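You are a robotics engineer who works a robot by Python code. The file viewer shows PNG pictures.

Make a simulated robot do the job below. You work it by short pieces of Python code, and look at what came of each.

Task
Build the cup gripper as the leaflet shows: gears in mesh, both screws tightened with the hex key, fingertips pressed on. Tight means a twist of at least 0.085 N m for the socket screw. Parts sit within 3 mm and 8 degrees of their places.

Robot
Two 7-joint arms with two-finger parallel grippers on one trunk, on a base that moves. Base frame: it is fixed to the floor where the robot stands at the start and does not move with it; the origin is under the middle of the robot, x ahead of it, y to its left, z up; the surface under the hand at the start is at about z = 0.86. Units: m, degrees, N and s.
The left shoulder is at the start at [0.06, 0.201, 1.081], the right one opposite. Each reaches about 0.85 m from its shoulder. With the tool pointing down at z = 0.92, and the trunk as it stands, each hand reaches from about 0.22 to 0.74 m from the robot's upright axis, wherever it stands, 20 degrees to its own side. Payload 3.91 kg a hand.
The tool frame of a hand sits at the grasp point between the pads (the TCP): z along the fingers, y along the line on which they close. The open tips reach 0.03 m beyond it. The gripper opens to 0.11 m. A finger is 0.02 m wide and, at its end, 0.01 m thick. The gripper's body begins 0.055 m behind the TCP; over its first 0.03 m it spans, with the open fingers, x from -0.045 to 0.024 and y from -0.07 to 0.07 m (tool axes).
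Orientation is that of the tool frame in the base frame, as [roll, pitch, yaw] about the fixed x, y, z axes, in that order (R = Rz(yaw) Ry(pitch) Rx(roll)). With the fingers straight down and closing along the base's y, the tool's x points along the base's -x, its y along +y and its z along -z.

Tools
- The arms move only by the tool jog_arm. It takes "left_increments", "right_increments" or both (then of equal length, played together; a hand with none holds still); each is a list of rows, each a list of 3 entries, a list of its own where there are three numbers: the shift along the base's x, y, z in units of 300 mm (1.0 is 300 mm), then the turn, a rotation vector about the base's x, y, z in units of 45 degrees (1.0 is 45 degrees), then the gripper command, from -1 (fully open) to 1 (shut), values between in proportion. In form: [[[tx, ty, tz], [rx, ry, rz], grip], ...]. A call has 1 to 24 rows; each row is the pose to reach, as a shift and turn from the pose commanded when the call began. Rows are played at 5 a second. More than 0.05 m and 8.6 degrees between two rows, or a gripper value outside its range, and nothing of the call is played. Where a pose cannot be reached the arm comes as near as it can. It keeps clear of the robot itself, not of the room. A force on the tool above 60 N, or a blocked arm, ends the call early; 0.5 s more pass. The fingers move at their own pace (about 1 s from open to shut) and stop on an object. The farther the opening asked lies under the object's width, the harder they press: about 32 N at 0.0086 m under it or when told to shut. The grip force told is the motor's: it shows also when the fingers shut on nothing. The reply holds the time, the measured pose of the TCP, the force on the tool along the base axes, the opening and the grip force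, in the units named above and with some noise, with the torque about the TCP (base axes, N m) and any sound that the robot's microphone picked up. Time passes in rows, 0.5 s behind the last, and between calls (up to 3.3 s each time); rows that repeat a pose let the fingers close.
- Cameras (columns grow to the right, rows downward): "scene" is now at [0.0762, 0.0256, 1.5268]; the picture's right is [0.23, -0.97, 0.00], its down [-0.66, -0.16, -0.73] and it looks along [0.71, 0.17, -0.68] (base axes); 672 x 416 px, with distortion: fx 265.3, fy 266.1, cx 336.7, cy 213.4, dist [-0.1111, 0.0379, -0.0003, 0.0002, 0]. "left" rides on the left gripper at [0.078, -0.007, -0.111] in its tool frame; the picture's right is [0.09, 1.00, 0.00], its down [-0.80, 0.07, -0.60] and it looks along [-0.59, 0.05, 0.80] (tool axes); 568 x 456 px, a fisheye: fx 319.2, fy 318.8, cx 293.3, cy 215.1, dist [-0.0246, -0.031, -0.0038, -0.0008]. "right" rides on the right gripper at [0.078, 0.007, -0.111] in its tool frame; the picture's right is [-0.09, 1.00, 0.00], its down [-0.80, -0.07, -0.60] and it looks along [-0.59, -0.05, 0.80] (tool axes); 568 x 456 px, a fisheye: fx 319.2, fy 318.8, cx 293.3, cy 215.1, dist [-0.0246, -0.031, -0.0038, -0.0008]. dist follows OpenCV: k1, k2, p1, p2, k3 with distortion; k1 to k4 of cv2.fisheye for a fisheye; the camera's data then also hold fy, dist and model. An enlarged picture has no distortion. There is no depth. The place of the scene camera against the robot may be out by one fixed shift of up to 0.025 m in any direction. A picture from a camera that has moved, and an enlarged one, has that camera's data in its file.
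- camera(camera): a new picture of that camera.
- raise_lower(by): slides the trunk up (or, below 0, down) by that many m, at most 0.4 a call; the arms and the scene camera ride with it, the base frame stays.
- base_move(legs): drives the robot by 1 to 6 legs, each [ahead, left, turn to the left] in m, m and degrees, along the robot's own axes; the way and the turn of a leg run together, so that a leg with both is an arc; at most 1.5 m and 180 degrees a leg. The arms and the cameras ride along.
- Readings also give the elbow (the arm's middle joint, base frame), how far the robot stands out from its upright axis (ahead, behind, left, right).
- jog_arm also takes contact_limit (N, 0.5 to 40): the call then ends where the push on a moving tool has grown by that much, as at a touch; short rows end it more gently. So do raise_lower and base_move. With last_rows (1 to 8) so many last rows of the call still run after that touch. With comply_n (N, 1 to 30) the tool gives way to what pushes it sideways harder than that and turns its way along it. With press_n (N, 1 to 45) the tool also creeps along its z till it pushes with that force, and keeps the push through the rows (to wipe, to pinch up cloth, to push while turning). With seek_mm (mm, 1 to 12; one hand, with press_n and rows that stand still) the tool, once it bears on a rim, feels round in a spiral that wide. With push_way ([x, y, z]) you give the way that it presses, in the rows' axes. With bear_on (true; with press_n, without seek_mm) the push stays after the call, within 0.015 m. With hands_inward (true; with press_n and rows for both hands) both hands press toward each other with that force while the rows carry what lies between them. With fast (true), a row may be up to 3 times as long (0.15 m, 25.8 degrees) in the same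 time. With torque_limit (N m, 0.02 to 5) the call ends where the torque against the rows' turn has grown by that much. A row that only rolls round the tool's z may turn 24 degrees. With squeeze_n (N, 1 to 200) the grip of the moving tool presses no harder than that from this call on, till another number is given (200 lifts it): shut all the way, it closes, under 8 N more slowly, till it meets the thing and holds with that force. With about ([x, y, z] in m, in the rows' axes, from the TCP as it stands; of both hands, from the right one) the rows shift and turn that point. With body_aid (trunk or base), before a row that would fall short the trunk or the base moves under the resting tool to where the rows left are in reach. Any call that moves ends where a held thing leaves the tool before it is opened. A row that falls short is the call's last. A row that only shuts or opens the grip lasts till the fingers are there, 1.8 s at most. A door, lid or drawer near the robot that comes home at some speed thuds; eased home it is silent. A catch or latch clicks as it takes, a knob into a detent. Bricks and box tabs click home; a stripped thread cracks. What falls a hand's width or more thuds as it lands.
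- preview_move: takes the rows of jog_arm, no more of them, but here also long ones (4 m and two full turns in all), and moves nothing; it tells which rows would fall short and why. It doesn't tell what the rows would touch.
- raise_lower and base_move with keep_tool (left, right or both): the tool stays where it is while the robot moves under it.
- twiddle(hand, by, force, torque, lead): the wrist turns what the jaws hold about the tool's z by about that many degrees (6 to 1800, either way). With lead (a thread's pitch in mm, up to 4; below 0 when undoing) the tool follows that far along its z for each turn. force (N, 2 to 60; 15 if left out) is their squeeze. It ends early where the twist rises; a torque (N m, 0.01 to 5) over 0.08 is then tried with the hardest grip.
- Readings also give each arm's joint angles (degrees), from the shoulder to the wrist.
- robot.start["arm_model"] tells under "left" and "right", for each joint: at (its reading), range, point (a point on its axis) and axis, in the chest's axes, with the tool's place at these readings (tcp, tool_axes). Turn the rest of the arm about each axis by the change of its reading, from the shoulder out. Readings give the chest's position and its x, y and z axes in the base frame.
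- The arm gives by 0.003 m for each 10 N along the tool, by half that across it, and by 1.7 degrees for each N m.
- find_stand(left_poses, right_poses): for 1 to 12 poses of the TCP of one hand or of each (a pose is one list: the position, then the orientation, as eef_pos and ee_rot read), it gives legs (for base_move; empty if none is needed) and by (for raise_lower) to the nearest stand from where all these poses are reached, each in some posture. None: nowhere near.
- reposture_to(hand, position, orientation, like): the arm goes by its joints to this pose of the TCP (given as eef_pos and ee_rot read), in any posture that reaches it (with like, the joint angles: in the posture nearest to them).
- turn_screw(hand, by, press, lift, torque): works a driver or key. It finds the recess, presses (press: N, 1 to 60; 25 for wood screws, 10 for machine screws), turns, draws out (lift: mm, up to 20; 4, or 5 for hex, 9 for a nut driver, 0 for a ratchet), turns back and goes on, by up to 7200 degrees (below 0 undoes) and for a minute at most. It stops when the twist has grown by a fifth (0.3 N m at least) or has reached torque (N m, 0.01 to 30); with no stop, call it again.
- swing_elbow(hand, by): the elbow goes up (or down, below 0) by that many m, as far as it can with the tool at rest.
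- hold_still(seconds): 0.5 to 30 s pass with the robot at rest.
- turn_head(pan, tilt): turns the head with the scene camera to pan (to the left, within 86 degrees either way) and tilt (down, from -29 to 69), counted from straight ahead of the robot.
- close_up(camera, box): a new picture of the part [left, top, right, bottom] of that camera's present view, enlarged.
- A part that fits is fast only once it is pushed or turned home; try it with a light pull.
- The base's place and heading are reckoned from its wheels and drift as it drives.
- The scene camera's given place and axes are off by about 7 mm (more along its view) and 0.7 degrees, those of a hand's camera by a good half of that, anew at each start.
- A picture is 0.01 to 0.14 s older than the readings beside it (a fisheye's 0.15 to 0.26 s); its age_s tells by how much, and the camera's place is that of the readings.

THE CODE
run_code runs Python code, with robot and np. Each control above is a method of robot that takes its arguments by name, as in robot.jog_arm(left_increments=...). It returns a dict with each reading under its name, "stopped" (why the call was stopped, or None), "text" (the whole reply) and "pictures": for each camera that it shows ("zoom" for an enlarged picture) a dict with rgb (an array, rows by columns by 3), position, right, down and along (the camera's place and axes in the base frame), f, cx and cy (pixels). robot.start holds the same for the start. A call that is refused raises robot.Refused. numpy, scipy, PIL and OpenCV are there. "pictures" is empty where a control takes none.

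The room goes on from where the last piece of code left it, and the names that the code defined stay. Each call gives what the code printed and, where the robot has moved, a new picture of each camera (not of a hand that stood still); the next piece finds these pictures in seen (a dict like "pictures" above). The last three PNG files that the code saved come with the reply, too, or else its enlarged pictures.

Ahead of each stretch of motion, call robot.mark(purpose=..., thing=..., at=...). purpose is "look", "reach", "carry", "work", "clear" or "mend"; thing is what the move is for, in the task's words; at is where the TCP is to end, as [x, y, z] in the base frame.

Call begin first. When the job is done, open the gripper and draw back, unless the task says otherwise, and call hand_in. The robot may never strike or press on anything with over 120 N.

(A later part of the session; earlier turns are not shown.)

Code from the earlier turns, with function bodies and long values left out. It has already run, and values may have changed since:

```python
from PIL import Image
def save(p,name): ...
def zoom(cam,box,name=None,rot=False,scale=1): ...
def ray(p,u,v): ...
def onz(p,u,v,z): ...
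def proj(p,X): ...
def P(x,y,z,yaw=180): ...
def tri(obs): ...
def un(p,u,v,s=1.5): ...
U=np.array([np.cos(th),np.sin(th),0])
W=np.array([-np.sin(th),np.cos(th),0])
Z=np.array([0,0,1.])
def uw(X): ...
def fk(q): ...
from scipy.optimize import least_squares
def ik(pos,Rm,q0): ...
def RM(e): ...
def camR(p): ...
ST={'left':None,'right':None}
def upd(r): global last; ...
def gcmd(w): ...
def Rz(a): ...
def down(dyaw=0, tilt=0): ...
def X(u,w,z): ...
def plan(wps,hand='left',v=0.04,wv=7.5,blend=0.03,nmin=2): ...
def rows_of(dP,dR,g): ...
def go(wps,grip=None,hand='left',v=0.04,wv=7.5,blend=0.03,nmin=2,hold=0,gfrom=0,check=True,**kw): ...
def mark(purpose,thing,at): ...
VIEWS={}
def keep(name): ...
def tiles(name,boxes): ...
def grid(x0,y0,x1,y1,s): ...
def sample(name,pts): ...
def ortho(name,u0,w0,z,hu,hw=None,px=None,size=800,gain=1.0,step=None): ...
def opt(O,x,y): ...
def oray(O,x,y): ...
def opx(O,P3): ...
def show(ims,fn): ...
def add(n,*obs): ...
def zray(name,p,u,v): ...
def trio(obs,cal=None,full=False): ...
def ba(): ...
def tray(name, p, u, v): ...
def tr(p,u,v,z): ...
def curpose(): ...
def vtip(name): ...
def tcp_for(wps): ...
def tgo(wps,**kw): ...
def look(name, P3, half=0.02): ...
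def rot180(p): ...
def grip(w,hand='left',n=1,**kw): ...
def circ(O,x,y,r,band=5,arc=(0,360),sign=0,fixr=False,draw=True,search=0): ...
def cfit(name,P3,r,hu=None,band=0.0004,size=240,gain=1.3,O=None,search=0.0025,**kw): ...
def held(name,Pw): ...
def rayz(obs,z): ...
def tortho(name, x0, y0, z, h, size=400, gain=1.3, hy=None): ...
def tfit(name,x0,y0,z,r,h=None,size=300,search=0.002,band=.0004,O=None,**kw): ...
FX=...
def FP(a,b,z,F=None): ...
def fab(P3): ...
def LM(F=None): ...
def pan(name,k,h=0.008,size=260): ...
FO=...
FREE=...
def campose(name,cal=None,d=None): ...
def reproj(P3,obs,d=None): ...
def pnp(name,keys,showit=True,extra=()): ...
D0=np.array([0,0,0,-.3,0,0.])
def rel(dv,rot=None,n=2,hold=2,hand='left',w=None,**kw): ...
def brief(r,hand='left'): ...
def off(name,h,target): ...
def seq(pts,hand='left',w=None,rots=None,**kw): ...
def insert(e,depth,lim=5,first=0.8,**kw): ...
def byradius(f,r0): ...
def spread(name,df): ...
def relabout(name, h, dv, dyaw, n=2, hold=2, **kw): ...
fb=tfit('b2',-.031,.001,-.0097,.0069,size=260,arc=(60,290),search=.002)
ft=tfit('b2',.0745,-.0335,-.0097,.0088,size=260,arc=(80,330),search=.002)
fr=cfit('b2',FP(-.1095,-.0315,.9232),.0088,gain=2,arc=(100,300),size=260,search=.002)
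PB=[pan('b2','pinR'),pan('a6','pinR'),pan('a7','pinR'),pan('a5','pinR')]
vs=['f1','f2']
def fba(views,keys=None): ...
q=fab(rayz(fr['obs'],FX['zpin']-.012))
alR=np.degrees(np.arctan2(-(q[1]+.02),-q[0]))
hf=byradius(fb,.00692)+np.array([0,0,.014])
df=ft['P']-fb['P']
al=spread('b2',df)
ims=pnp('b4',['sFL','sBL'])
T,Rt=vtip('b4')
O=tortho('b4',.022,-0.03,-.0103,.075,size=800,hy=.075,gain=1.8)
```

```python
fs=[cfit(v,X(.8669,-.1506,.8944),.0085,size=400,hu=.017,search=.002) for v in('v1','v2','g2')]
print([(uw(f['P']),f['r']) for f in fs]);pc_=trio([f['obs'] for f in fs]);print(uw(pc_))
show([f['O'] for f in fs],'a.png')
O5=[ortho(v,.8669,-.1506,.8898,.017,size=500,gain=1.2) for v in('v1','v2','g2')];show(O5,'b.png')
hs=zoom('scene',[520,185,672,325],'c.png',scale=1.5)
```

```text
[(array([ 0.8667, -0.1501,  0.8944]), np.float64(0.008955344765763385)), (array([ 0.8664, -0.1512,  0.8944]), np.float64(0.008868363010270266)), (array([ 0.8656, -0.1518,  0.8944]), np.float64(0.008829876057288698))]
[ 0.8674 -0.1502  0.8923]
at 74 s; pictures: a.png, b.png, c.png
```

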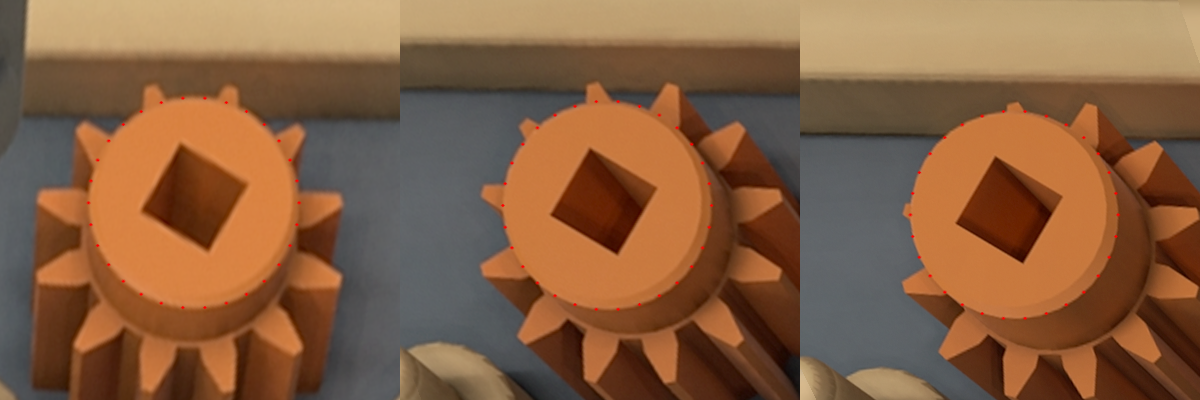

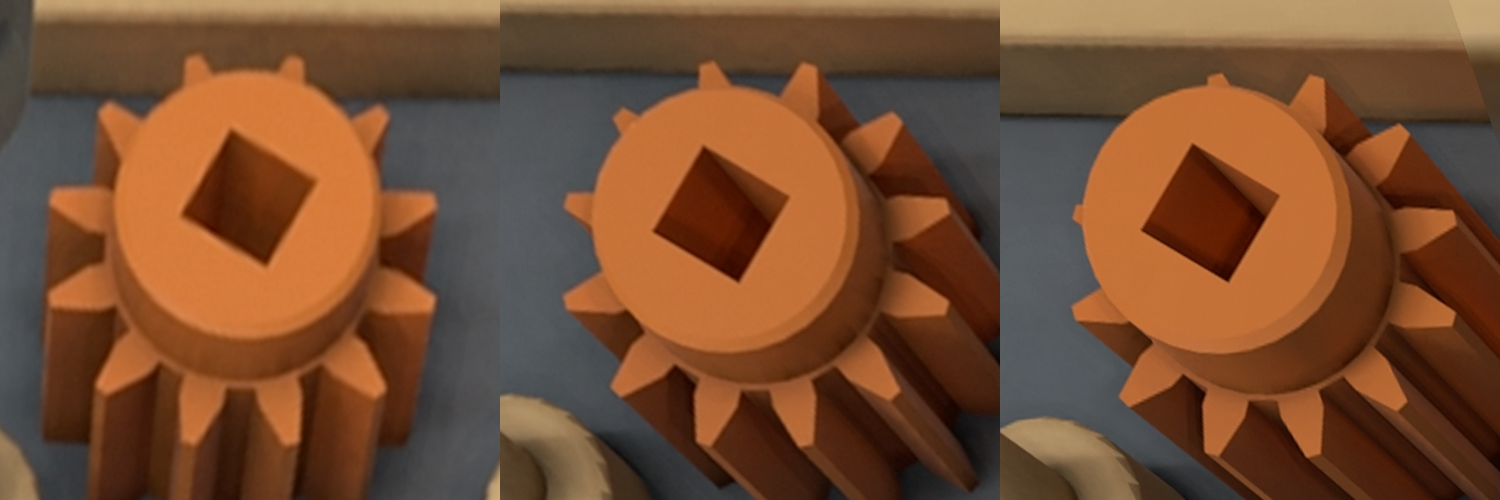

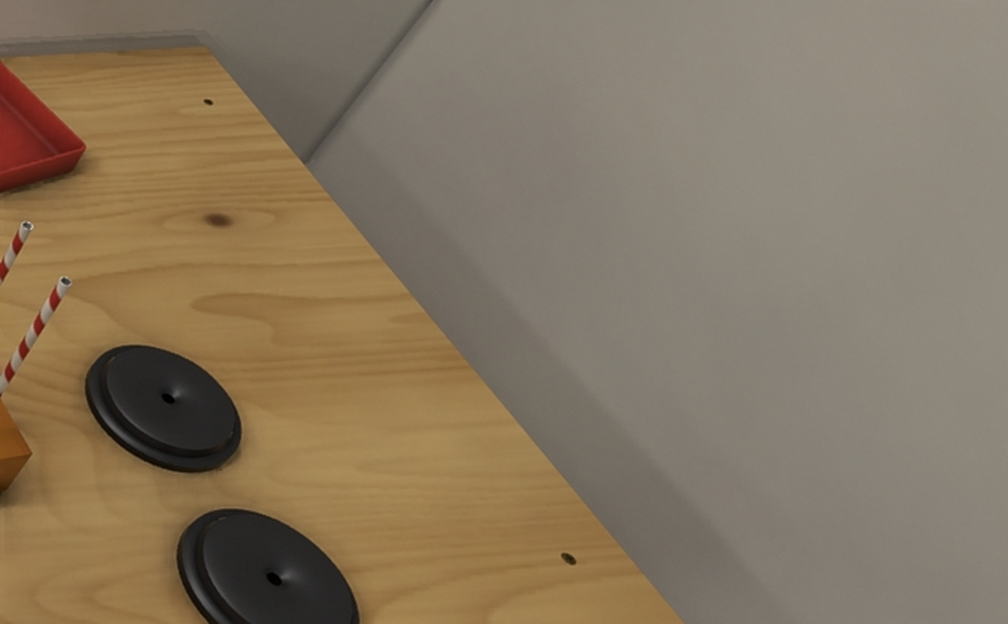

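```python
mark('clear','left gear finger',ST['left'][0]+Z*.05)
r=grip(0.021)
T0=curpose()[0]
PIN=X(.8669,-.1506,.8944)
mark('reach','pinion',PIN)
r=tgo([T0+Z*.05,(X(.835,.105,.975),down(-3,2))],hold=3,blend=0.03,grip=0.023)
ims=pnp('c0',['sFR','postL'])
look('c0',[FP(0,0,.923),FP(.025,-.02,.923),FP(0,.03,.923),FP(-.04,0,.92),X(.855,.025,.879),X(.82,-.01,.879)],.022)
q=uw(FP(0.005,0,.923));O=ortho('c0',q[0],q[1],.9228,.045,.05,size=1000,gain=1.7);show([O],'a.png')
```

```text
t 74.9 stop None uwz [0.7764 0.2072 0.9398] rot [-179.8, -0.1, 164.8] F [0.8, 0.0, 0.1] M [0.01, 0.03, 0.01] w 0.0211 gf 0.1
t 77.0 stop None uwz [0.8362 0.0998 1.0007] rot [-180.0, -1.7, -172.2] F [0.4, -0.1, 0.1] M [0.03, -0.05, 0.0] w 0.0237 gf 0.2
   tip [0.8356 0.1046 0.9743] err mm [ 0.5657 -0.4095 -0.7375] rpy [ 179.98   -1.92 -172.28]
c0 d [ 0.29 -0.93  0.34 -0.53 -0.   -0.02] res {'sFR': 0.01, 'postL': 0.01}
at 77 s; pictures: scene, left, a.png
```

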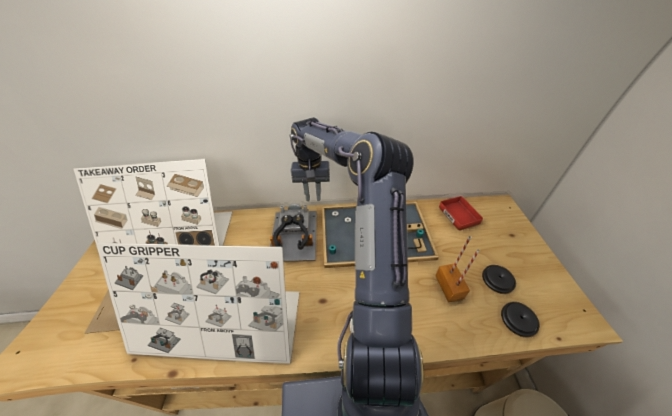

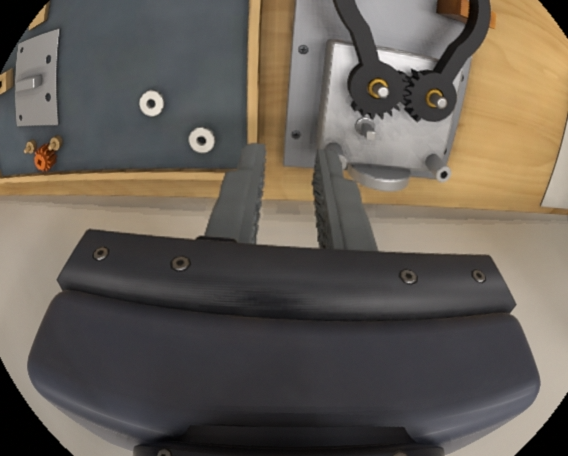

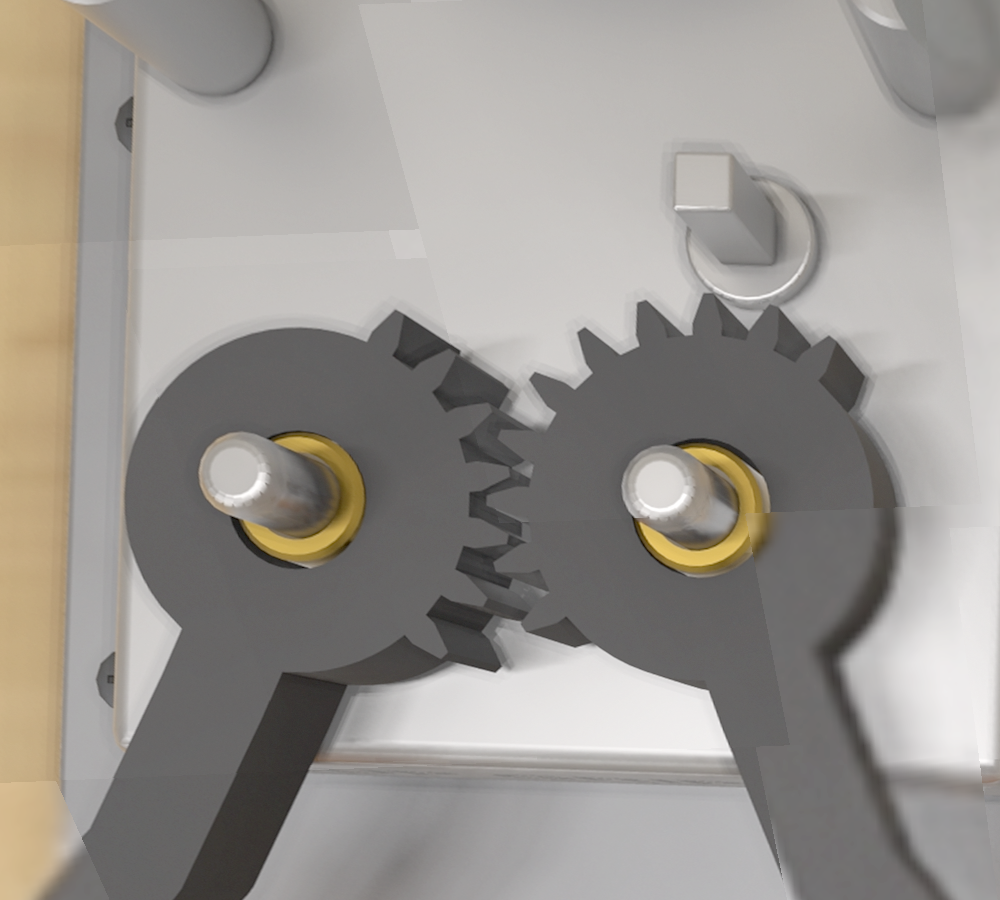

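```python
Rg=down(0,-4);print(uw(Rg[:,2]))
gp=PIN-U*.005
r=tgo([(X(.85,-.08,.955),Rg),gp+Z*.035,gp+Z*.012],hold=3,blend=0.03,contact_limit=None) if False else tgo([(X(.85,-.08,.955),Rg),gp+Z*.04-U*.003,gp+Z*.014],hold=3,blend=0.03,v=0.03)
look('c1',PIN,.022)
O=ortho('c1',.8669,-.1506,.8894,.025,size=700,gain=1.2);show([O],'a.png');print(uw(vtip('c1')[0]))
```

```text
[ 0.0698  0.     -0.9976]
t 80.1 stop None uwz [ 0.8615 -0.1543  0.9341] rot [-179.8, 4.0, -169.3] F [0.7, -0.3, 0.4] M [-0.03, 0.01, 0.01] w 0.0237 gf 0.0
   tip [ 0.8633 -0.1515  0.9073] err mm [ 1.355  -0.8662 -1.1217] rpy [-179.89    3.95 -169.36]
[ 0.8633 -0.1515  0.9073]
at 80 s; pictures: scene, left, a.png
```

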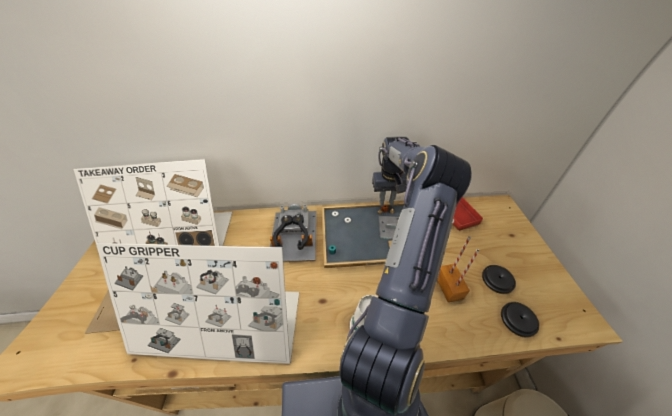

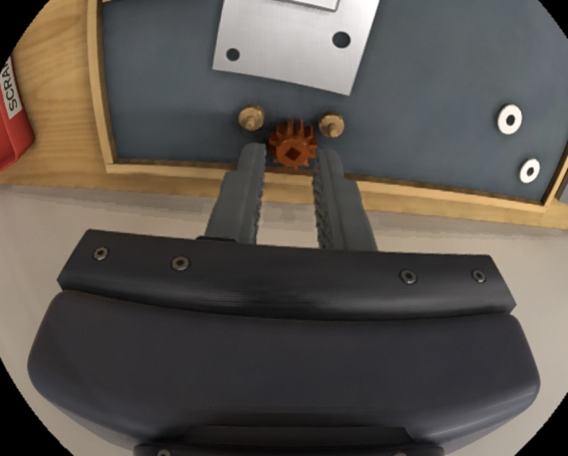

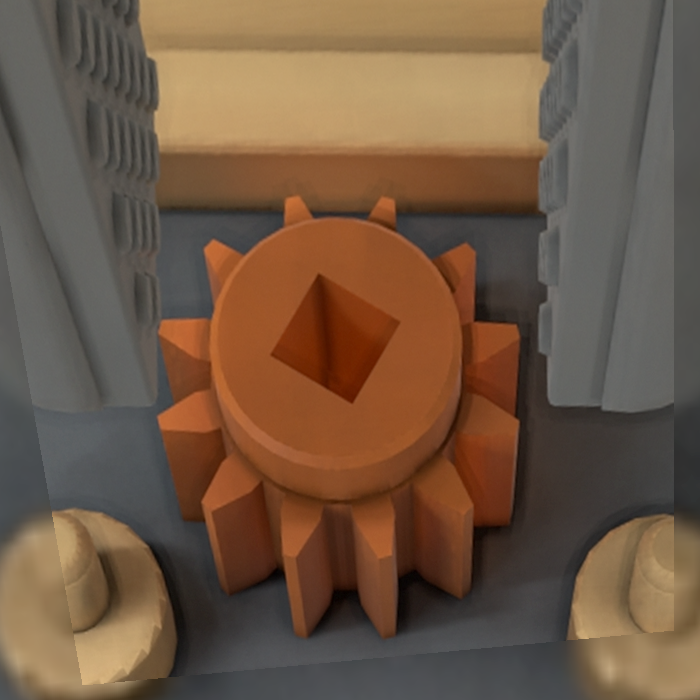

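```python
r=seq([[-1.0*s,1.5*s,-z] for s,z in((.7,3),(1,8),(1,13),(1,16.5),(1,18.5),(1,19.5),(1,19.5))],contact_limit=3)
T,Rt=curpose();look('c2',PIN,.022)
O=ortho('c2',T[:]@U+.004,T@W,T[2]-.001,.022,size=700,gain=1.2);show([O],'a.png');print(uw(T),O['px'])
```

```text
t 81.9 stop stopped in row 7 (left hand): the force on the tool changed by as much as was asked; the commanded pose now lies on the row's line, as far along as the tool got uwz [ 0.8586 -0.1528  0.9168] rot [-179.8, 4.0, -169.3] F [-0.7, -0.7, 0.2] M [0.03, 0.03, 0.0] w 0.0231 gf 0.1
  >> stopped in row 7 (left hand): the force on the tool changed by as much as was asked; the commanded pose now lies on the row's line, as far along as the tool got
[ 0.8612 -0.1516  0.8895] 6.285714285714285e-05
at 82 s; pictures: scene, left, a.png
```

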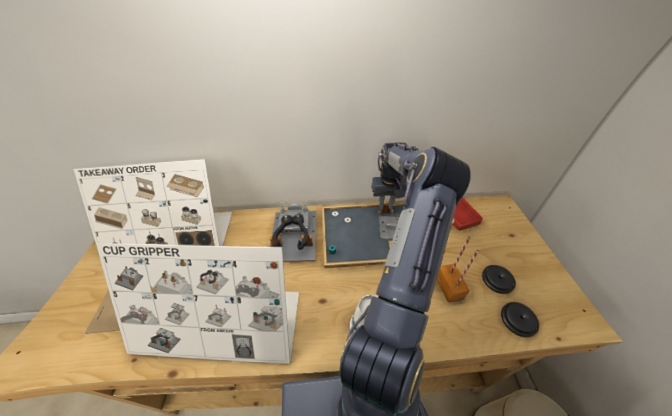

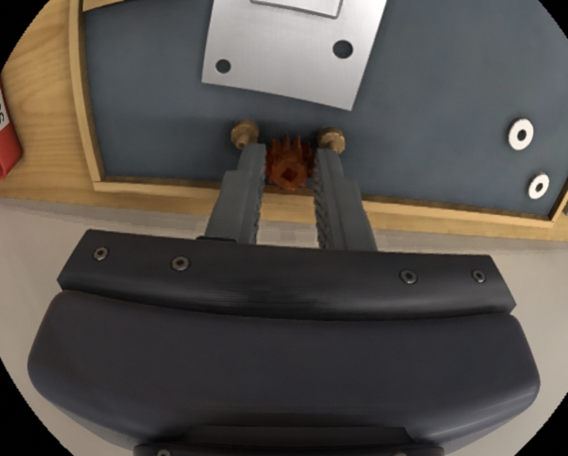

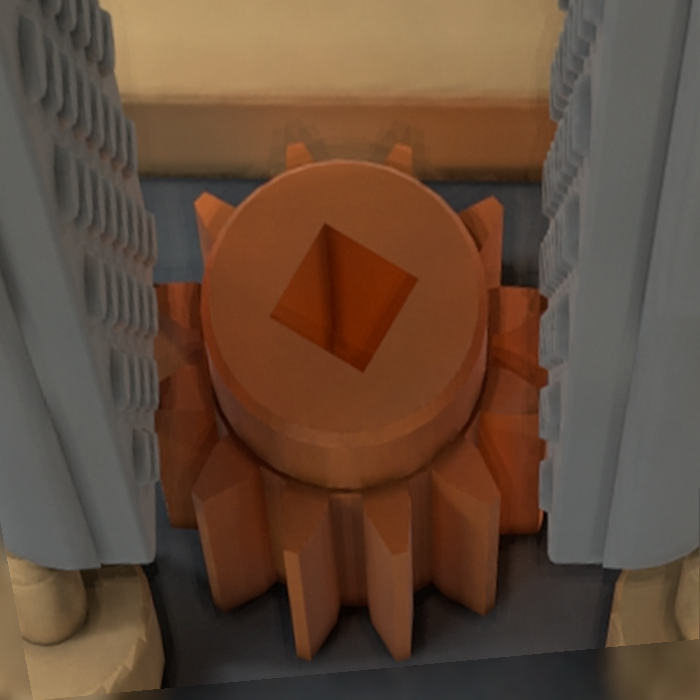

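```python
look('c2',[X(.854,-.1285,.885),X(.854,-.1725,.885)],.014)
Ps=[ortho(v,.856,w_,.889,.012,size=300,gain=1.2) for w_ in(-.1285,-.1725) for v in('v1','v2')]+[ortho('c2',.856,w_,.889,.012,size=300,gain=1.2) for w_ in(-.1285,-.1725)]
Image.fromarray(np.concatenate([np.concatenate([o['im'] for o in Ps[:3]],1),np.concatenate([o['im'] for o in Ps[3:]],1)],0)).save('a.png')
print(uw(trio([oray(O5[0],243,250),oray(O5[1],257,254)])),uw(trio([oray(O5[0],249,197.5),oray(O5[1],221.5,214)])))
s2=zoom('scene',[365,190,410,225],'b.png',scale=1.5)
```

```text
[ 0.8675 -0.1503  0.8883] [ 0.8675 -0.1503  0.8933]
at 82 s; pictures: a.png, b.png
```

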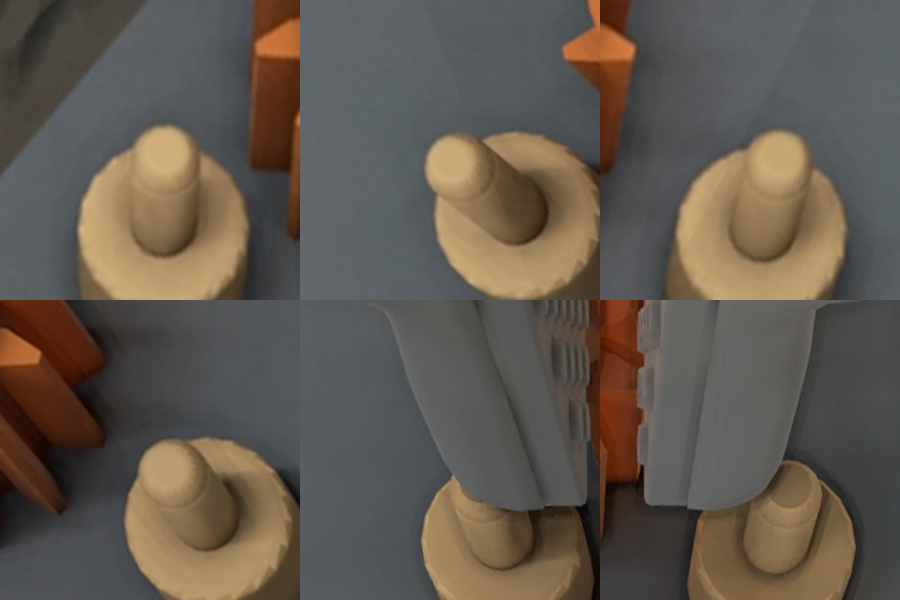

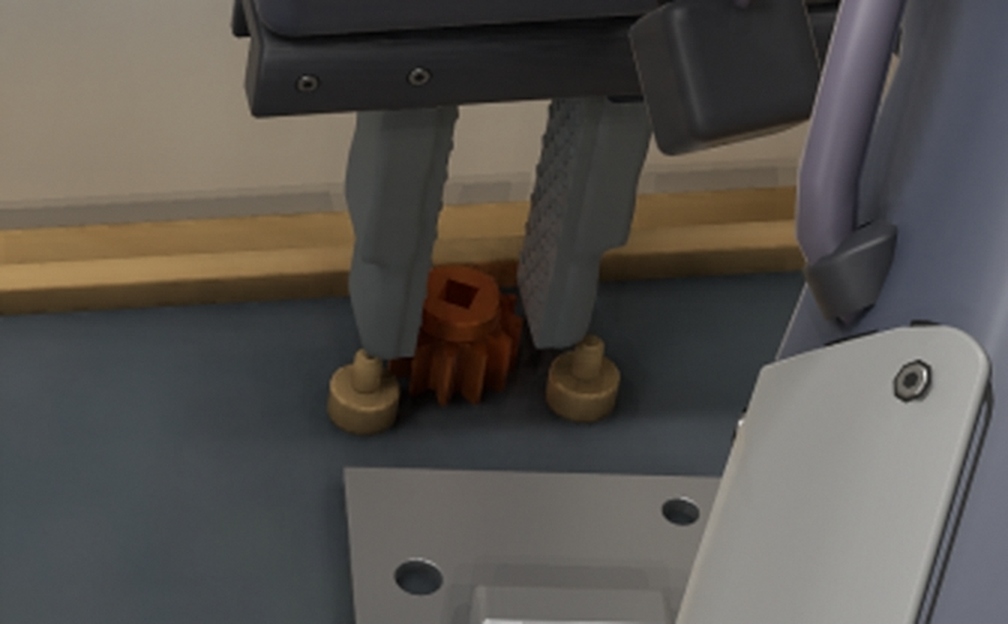

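```python
mark('reach','pinion',PIN+Z*.025)
r=seq([[2,0,1],[5.5,0,1],[6.8,0,.3],[6.8,0,-1.2],[6.8,0,-2.4],[6.8,0,-3.2],[6.8,0,-3.8],[6.8,0,-3.8]],contact_limit=3)
T,Rt=curpose();look('c3',PIN,.022)
O=ortho('c3',T[:]@U-.002,T@W,T[2]-.001,.022,size=700,gain=1.2);show([O],'a.png');print(uw(T),O['px'])
```

```text
t 83.7 stop None uwz [ 0.8676 -0.1542  0.9143] rot [-179.8, 4.0, -169.3] F [-0.3, -1.7, 2.0] M [-0.03, 0.0, -0.02] w 0.0231 gf 0.0
[ 0.8679 -0.1494  0.8861] 6.285714285714285e-05
at 84 s; pictures: scene, left, a.png
```

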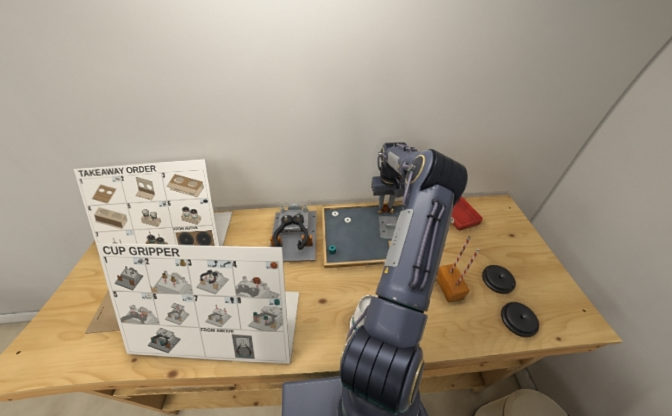

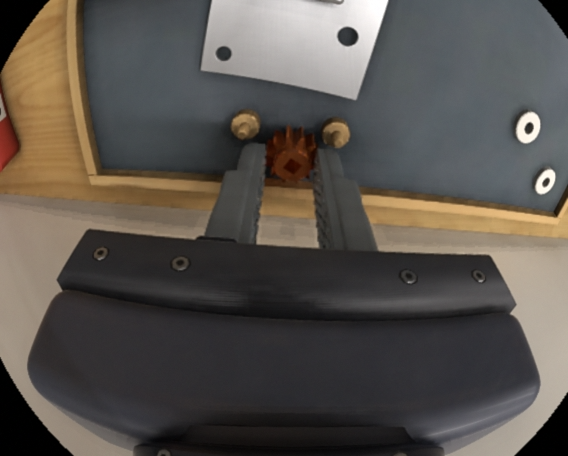

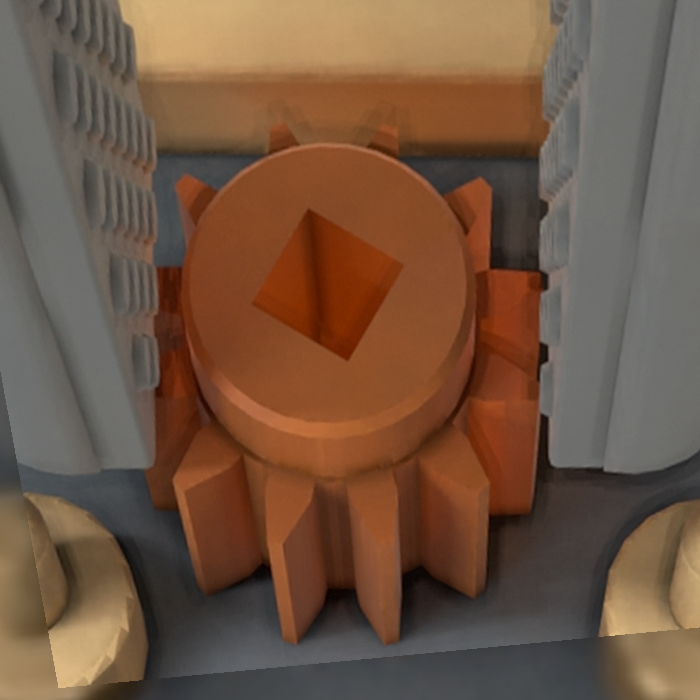

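```python
r=seq([[0,.7,.3]],w=0.0)
if r['left_gripper_force']<20: r=grip(0.0)
assert 0.015<r['left_grip_width']<0.020
T0=curpose()[0]
Rg=down(28.6,-4)
hp=np.array([.001,0,.0155])
SH=LM()['shaft']
mark('carry','pinion onto the square shaft',SH+Z*.03)
tgt=SH+Z*.022+Rz(28.6)@U*.002
r=tgo([T0+Z*.06-U*.01,(X(.835,0,.975),down(20,-4)),(tgt+Z*.025-W*.015,Rg),tgt],hold=3,blend=0.025)
T,Rt=curpose();look('c4',[T+Rt@np.array([0,0,.004])],.024)
O=ortho('c4',T@U-.002,T@W,T[2],.024,size=700,gain=1.3);show([O],'a.png');print(uw(T),O['px'])
```

```text
t 84.6 stop None uwz [ 0.8656 -0.1532  0.9146] rot [-179.8, 3.9, -169.3] F [-0.1, -0.1, 1.2] M [0.02, 0.01, 0.01] w 0.0162 gf 31.8
t 87.7 stop None uwz [0.8371 0.1523 0.9705] rot [-179.9, 4.4, -140.7] F [-0.2, 0.3, 0.1] M [0.01, 0.0, 0.0] w 0.0162 gf 32.1
   tip [0.8376 0.1551 0.9435] err mm [-0.21   -0.4874 -2.9388] rpy [-179.86    4.17 -140.81]
[0.8376 0.1551 0.9435] 6.857142857142857e-05
at 88 s; pictures: scene, left, a.png
```

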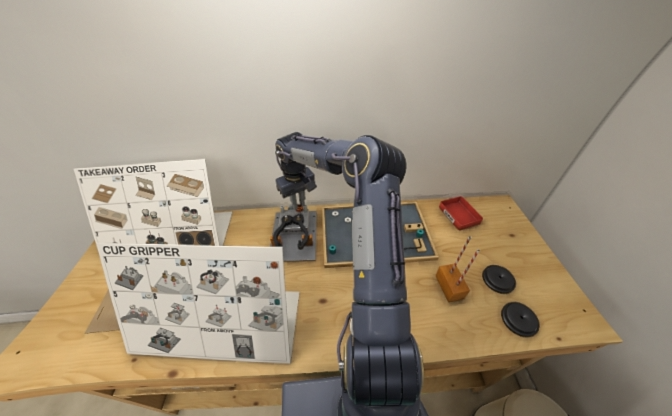

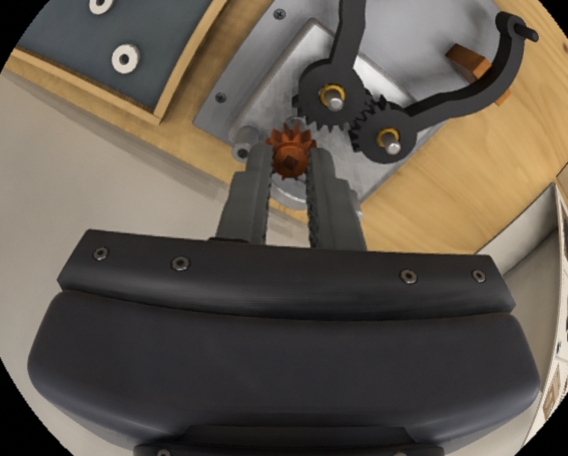

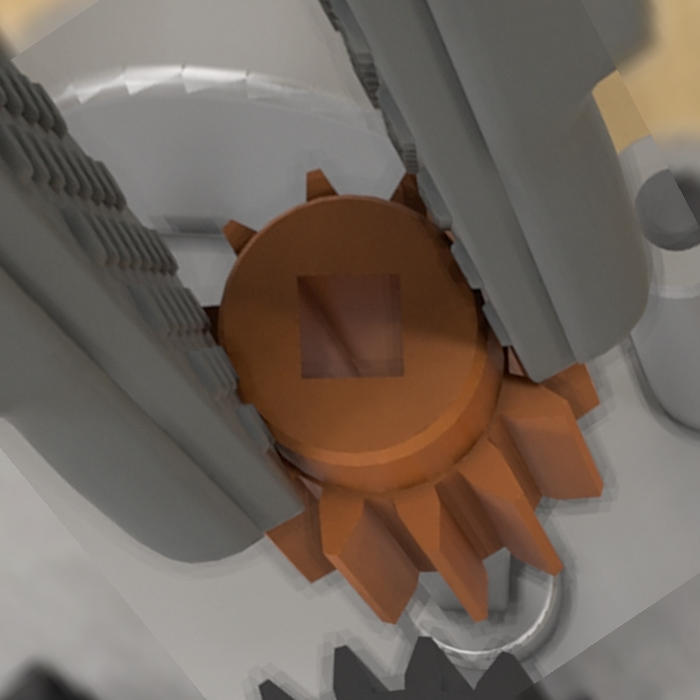

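```python
OC=O
ob={'top':oray(OC,350.5,326),'teeth':oray(OC,376.3,356.5),'t1':oray(OC,437,542),'b1':oray(OC,479,619),'t2':oray(OC,524,487),'b2':oray(OC,558,573),'t0':oray(OC,332,556),'b0':oray(OC,392,622)}
ims=pnp('c4',['sFR','sBR','postR']);show(ims,'a.png')
T,Rt=vtip('c4');z0=T[2]
c_=rayz(ob['teeth'],z0);print('teeth',(fab(c_)*1000),'top',fab(rayz(ob['top'],z0+.005))*1000)
for i in'012':
    for h in(.014,.015): print(i,h,(fab(rayz(ob['b'+i],z0-h))-fab(rayz(ob['t'+i],z0)))*1000)
print(fab(SH)*1000,fab(T)*1000)
```

```text
c4 d [ 1.75  0.15  0.09 -0.45 -0.16  0.  ] res {'sFR': 0.02, 'sBR': 0.02, 'postR': 0.02}
teeth [ 33.1175 -22.5868 943.3346] top [ 32.627  -22.4632 948.3346]
0 0.014 [  0.562    0.1688 -14.    ]
0 0.015 [  0.9148   0.4844 -15.    ]
1 0.014 [ -0.1947   0.7514 -14.    ]
1 0.015 [  0.1612   1.0227 -15.    ]
2 0.014 [ -0.4839   0.7232 -14.    ]
2 0.015 [ -0.103   0.955 -15.   ]
[ 32.0511 -19.9731 924.4653] [ 35.5299 -20.6727 943.3346]
at 88 s; pictures: a.png
```

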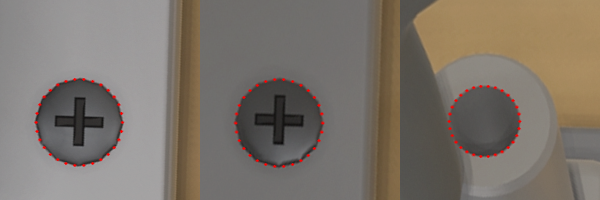

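```python
Oa=tortho('c3',.004,0,0,.019,size=700,gain=1.4);Ob=tortho('c4',.004,0,0,.019,size=700,gain=1.4);show([Oa,Ob],'a.png')
```

```text
at 88 s; pictures: a.png
```

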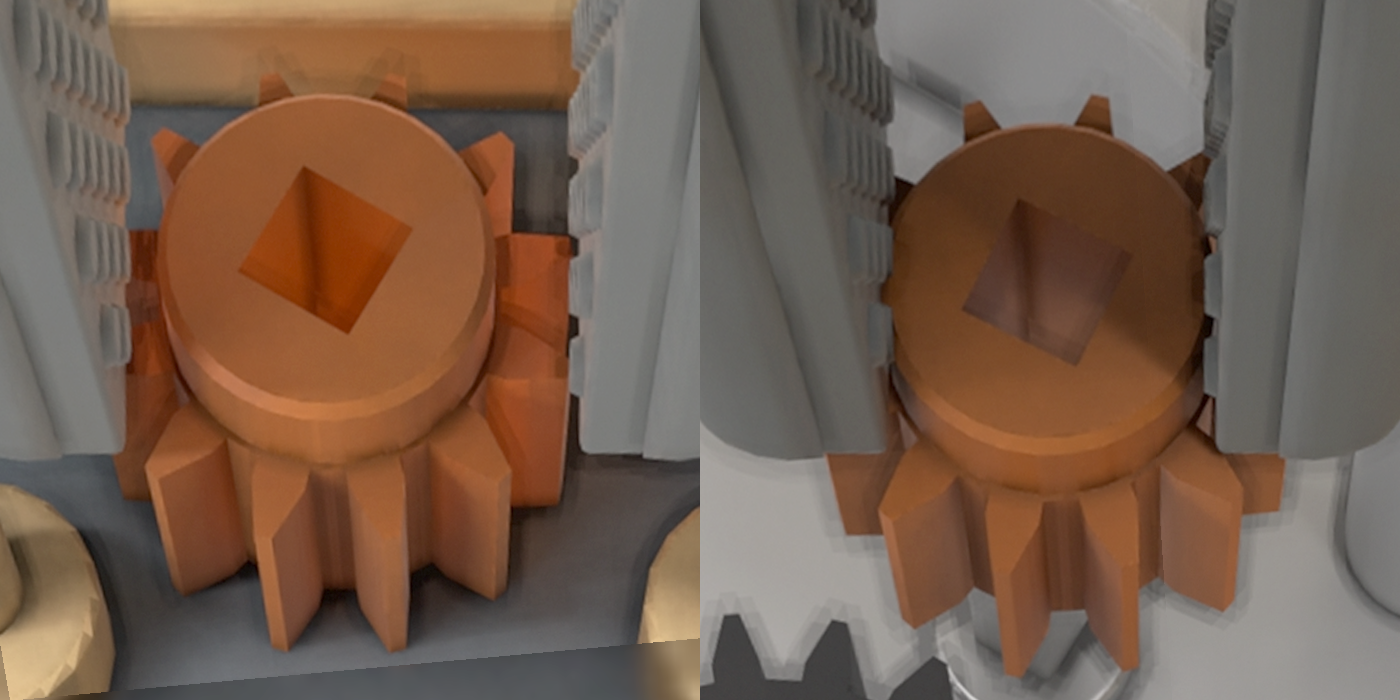

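```python
hp=Rt.T@(c_+X(.0001,.0003,-.0146)-T);print(hp*1000)
e=off('c4',hp,LM()['shaft'])
r=relabout('c4',hp,[-e[0]-.3,-e[1],-(e[2]-1.8)],-3.0,n=2,hold=2,contact_limit=3)
ims=pnp('c5',['sFR','sBR','postR']);e=off('c5',hp,LM()['shaft'])
```

```text
[ 3.8321 -0.0653 14.3687]
offset [ 1.08 -2.35  4.27] rpy [-179.41    4.01 -140.77]
t 88.7 stop None uwz [0.8362 0.154  0.9667] rot [180.0, 4.3, -143.5] F [1.0, -0.9, 0.0] M [0.02, 0.03, -0.01] w 0.0162 gf 32.1
c5 d [ 0.76  0.39 -1.49 -0.5  -0.15  0.03] res {'sFR': 0.04, 'sBR': 0.04, 'postR': 0.05}
offset [-0.93  1.99  2.18] rpy [-179.62    3.91 -143.7 ]
at 89 s; pictures: scene, left, 382_zoom.png, 383_zoom.png, 384_zoom.png
```

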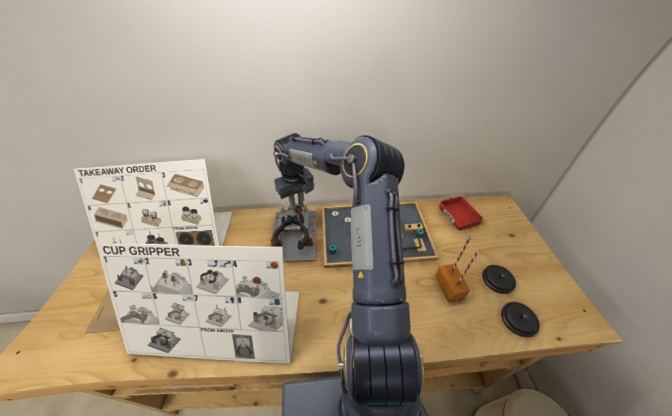

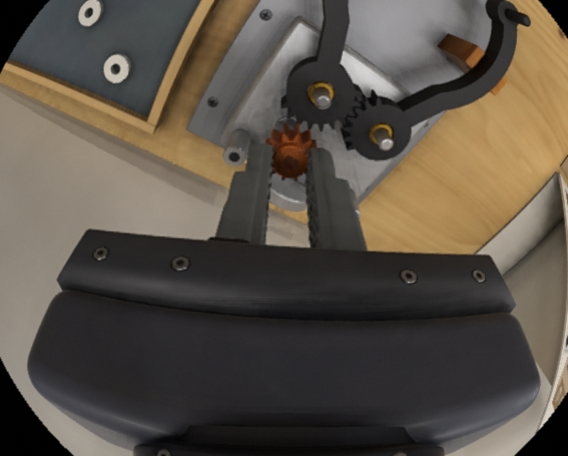

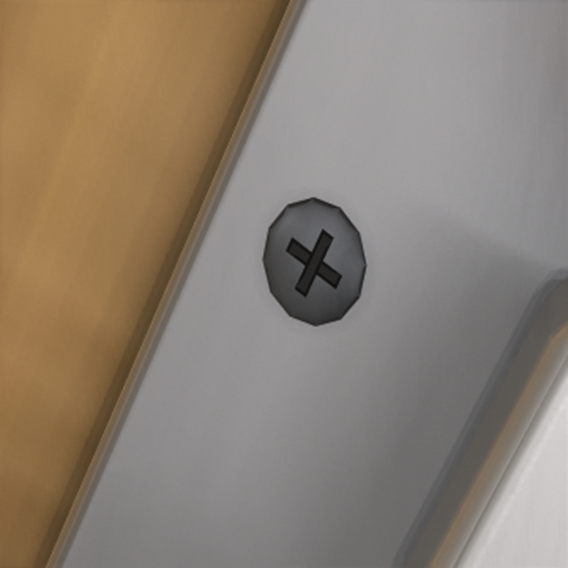

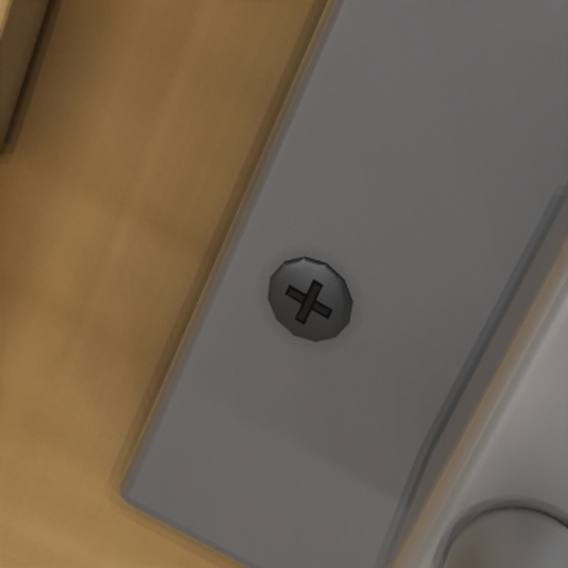

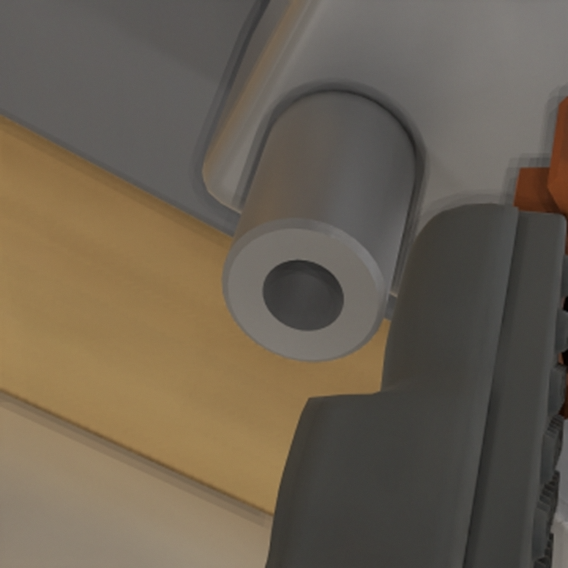

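```python
mark('work','pinion onto the square shaft',ST['left'][0]-Z*.018)
r=rel([.3,-1.4,-1],n=1,hold=0)
r=seq([[0,0,0]]*2,press_n=5,seek_mm=2.5,push_way=[0,0,-1])
ims=pnp('c6',['sFR','sBR']);e=off('c6',hp,LM()['shaft'])
T,Rt=vtip('c6');look('c6',[T+Rt@np.array([0.008,0,.004])],.028)
O=ortho('c6',T@U-.012,T@W,T[2],.032,size=700,gain=1.5);show([O],'a.png')
```

```text
t 89.2 stop None uwz [0.8381 0.1545 0.9663] rot [180.0, 4.3, -143.5] F [0.8, -0.2, -1.0] M [-0.04, 0.03, -0.04] w 0.0162 gf 32.1
t 92.9 stop stopped in row 2 (left hand): it sank and bears again, or is held from two sides; the commanded pose is now the measured one uwz [0.8372 0.1526 0.9484] rot [179.9, 3.4, -143.5] F [0.1, 0.8, 0.4] M [0.03, 0.01, 0.0] w 0.0162 gf 31.3
  >> the left tool went since the first touch: [0.0005, -0.0005, -0.0158]
  >> stopped in row 2 (left hand): it sank and bears again, or is held from two sides; the commanded pose is now the measured one
c6 d [ 1.15  0.42  0.07 -0.36 -0.06  0.05] res {'sFR': 0.01, 'sBR': 0.01}
offset [ -0.55  -0.88 -16.1 ] rpy [-179.76    3.07 -143.68]
at 93 s; pictures: scene, left, a.png
```

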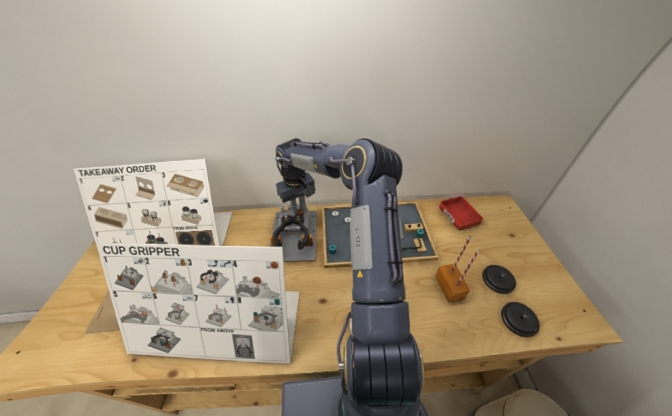

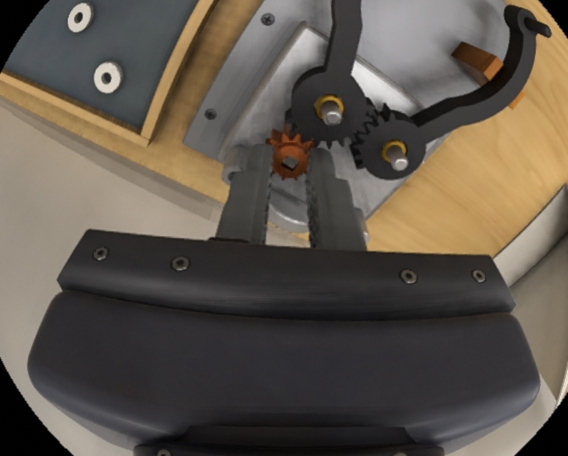

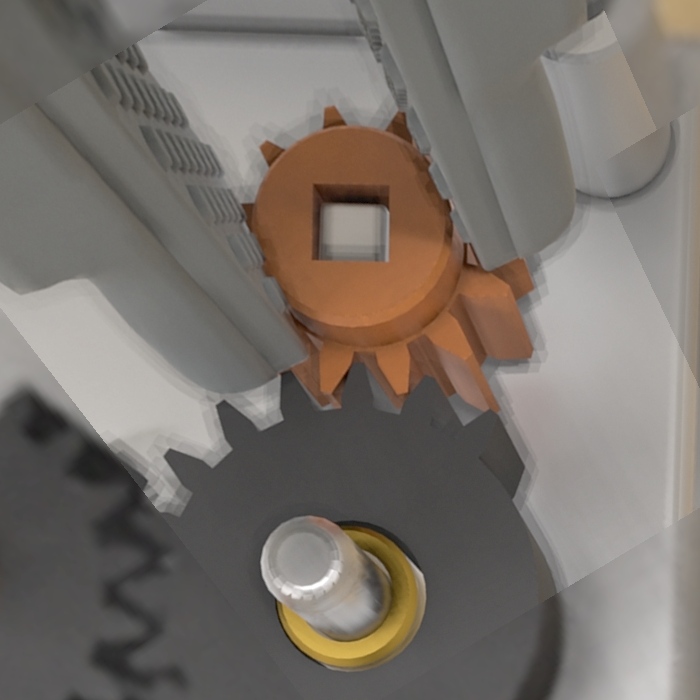

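```python
mark('clear','pinion',ST['left'][0]+Z*.04)
r=grip(0.0205)
ims=[];WS={}
for n,P3 in(('w1',X(.857,.026,.878)),('w2',X(.8225,-.012,.878))):
    fs=[cfit(v,P3,.0044,search=.006,hu=.016,size=300,gain=1,sign=1) for v in('v1','c0')];ims+=[f['O'] for f in fs]
    WS[n]=trio([f['obs'] for f in fs]);print(n,uw(WS[n]),[(uw(f['P']),round(f['r']*1000,2)) for f in fs])
show(ims,'a.png')
```

```text
t 93.7 stop None uwz [0.8374 0.1529 0.9485] rot [179.9, 3.3, -143.6] F [-0.3, 0.4, 0.2] M [0.0, 0.05, -0.01] w 0.0203 gf 0.0
w1 [0.861  0.031  0.8807] [(array([0.8635, 0.0323, 0.878 ]), np.float64(4.35)), (array([0.8617, 0.0304, 0.878 ]), np.float64(4.35))]
w2 [ 0.827  -0.0105  0.8802] [(array([ 0.8286, -0.0098,  0.878 ]), np.float64(4.34)), (array([ 0.8273, -0.0114,  0.878 ]), np.float64(4.36))]
at 94 s; pictures: scene, left, a.png
```

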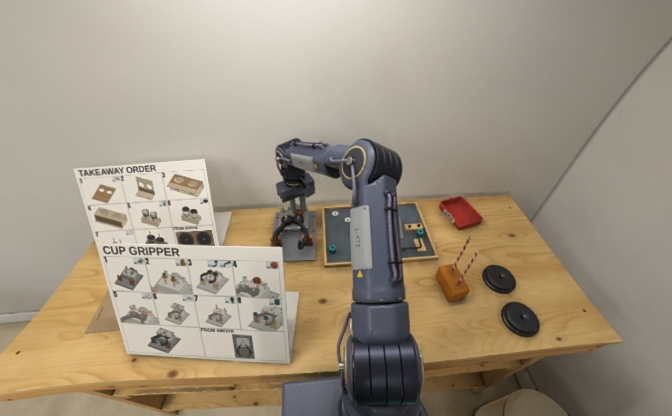

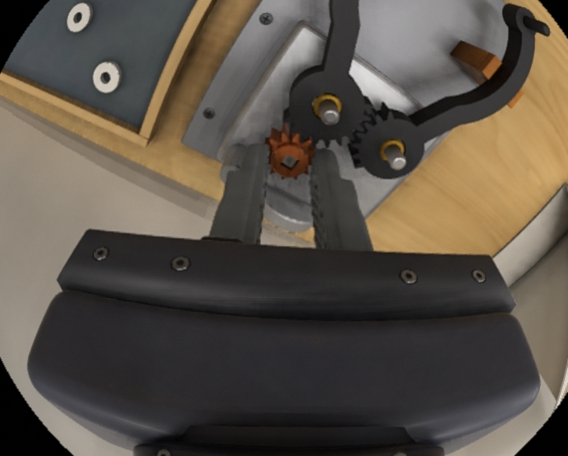

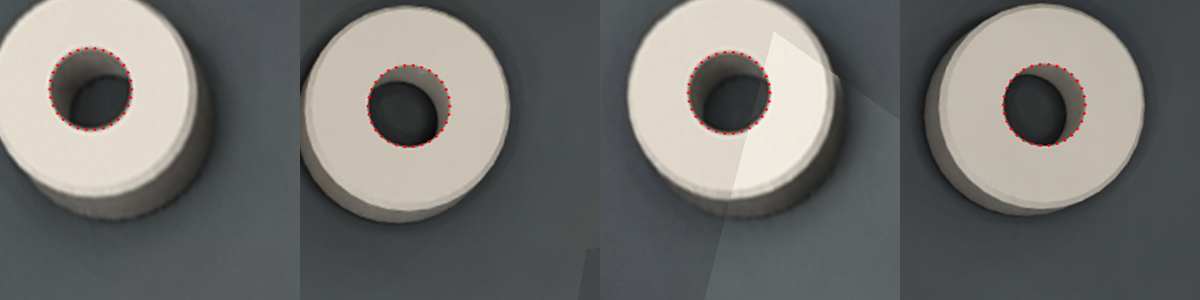

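```python
T0=curpose()[0]
w1=X(.8612,.031,.879)
mark('reach','washer',w1+Z*.025)
r=tgo([T0+Z*.04,(X(.84,.09,.96),down(5,-1)),(w1+Z*.04-U*.004,down(0,-1)),w1+Z*.012-U*.002],hold=2,blend=0.02,v=.03,grip=0.030,gfrom=0.4)
look('d1',w1,.02);f=cfit('d1',w1,.00432,hu=.016,size=400,gain=1,sign=1,search=.004);f2=cfit('d1',f['P'],.011,O=f['O'],arc=(20,160),search=.0005)
T,Rt=vtip('d1');print(uw(f['P']),f['r'],f2['r'],uw(T));show([f['O']],'a.png')
```

```text
t 96.2 stop None uwz [0.8599 0.0279 0.917 ] rot [-179.9, 0.9, -169.3] F [-0.3, 1.5, -0.5] M [0.03, 0.01, 0.01] w 0.0304 gf 0.0
   tip [0.8601 0.0305 0.8913] err mm [ 0.9142 -0.4538  0.3224] rpy [ 179.96    0.85 -169.4 ]
[0.8611 0.0305 0.879 ] 0.004318170069374987 0.010824922048856975 [0.8601 0.0305 0.8913]
at 96 s; pictures: scene, left, a.png
```

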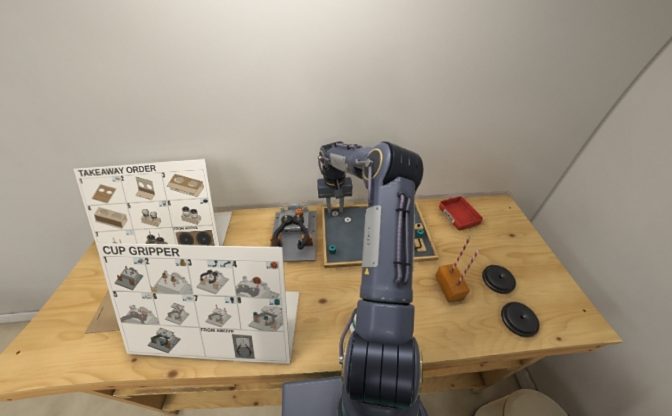

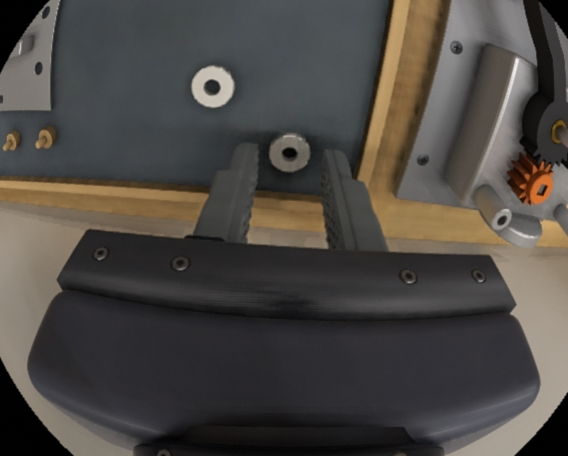

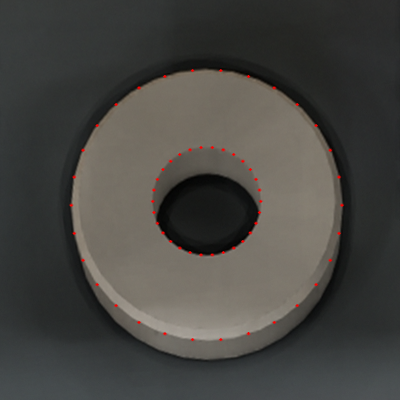

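```python
r=seq([[0,0,-z] for z in(4,9,13,15.5,17,18,18.5)],contact_limit=3)
r=seq([[0,0,.3]],w=0.0)
if r['left_gripper_force']<20: r=grip(0.0)
assert 0.018<r['left_grip_width']<0.024
T0=curpose()[0]
mark('carry','washer onto the left pin',LM()['pinL']+Z*.015)
tgt=LM()['pinL']+Z*.007
r=tgo([T0+Z*.075-U*.008,(tgt+Z*.025-W*.02,down(0,-1)),tgt],hold=3,blend=0.025,v=.035)
ims=pnp('d2',['sFL','sBR','postR'])
T,Rt=vtip('d2');look('d2',T,.02);f=tfit('d2',-.001,0,-.0036,.00432,h=.016,size=400,search=.004,sign=1);print(f['P']*1000,f['r']*1000)
show(ims+[f['O']],'a.png')
hw_=byradius(f,.00432)+np.array([0,0,.004]);print(hw_*1000);e=off('d2',hw_,LM()['pinL'])
```

```text
t 97.9 stop None uwz [0.8562 0.0284 0.899 ] rot [-179.9, 0.9, -169.3] F [-0.2, 0.4, -0.2] M [0.04, 0.01, 0.01] w 0.0304 gf 0.0
t 98.7 stop None uwz [0.858  0.028  0.8999] rot [-179.9, 1.3, -169.2] F [-0.5, -0.2, 0.3] M [-0.01, -0.01, 0.0] w 0.0205 gf 32.6
t 101.4 stop None uwz [0.8074 0.1912 0.9679] rot [179.9, 0.9, -169.3] F [-0.2, -0.1, -0.6] M [0.0, 0.01, -0.03] w 0.0205 gf 32.2
   tip [0.807  0.1946 0.9421] err mm [ 1.6079 -1.0491  0.2461] rpy [ 180.      0.74 -169.37]
d2 d [ 0.27 -0.45 -0.34 -0.41  0.04 -0.03] res {'sFL': 0.01, 'sBR': 0.01, 'postR': 0.01}
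[-3.4731 -0.1235 -3.6   ] 4.332888429752072
[-3.2479 -0.1431 -0.0041]
offset [ 4.77 -2.7   6.76] rpy [-179.6     0.62 -169.4 ]
at 101 s; pictures: scene, left, a.png
```

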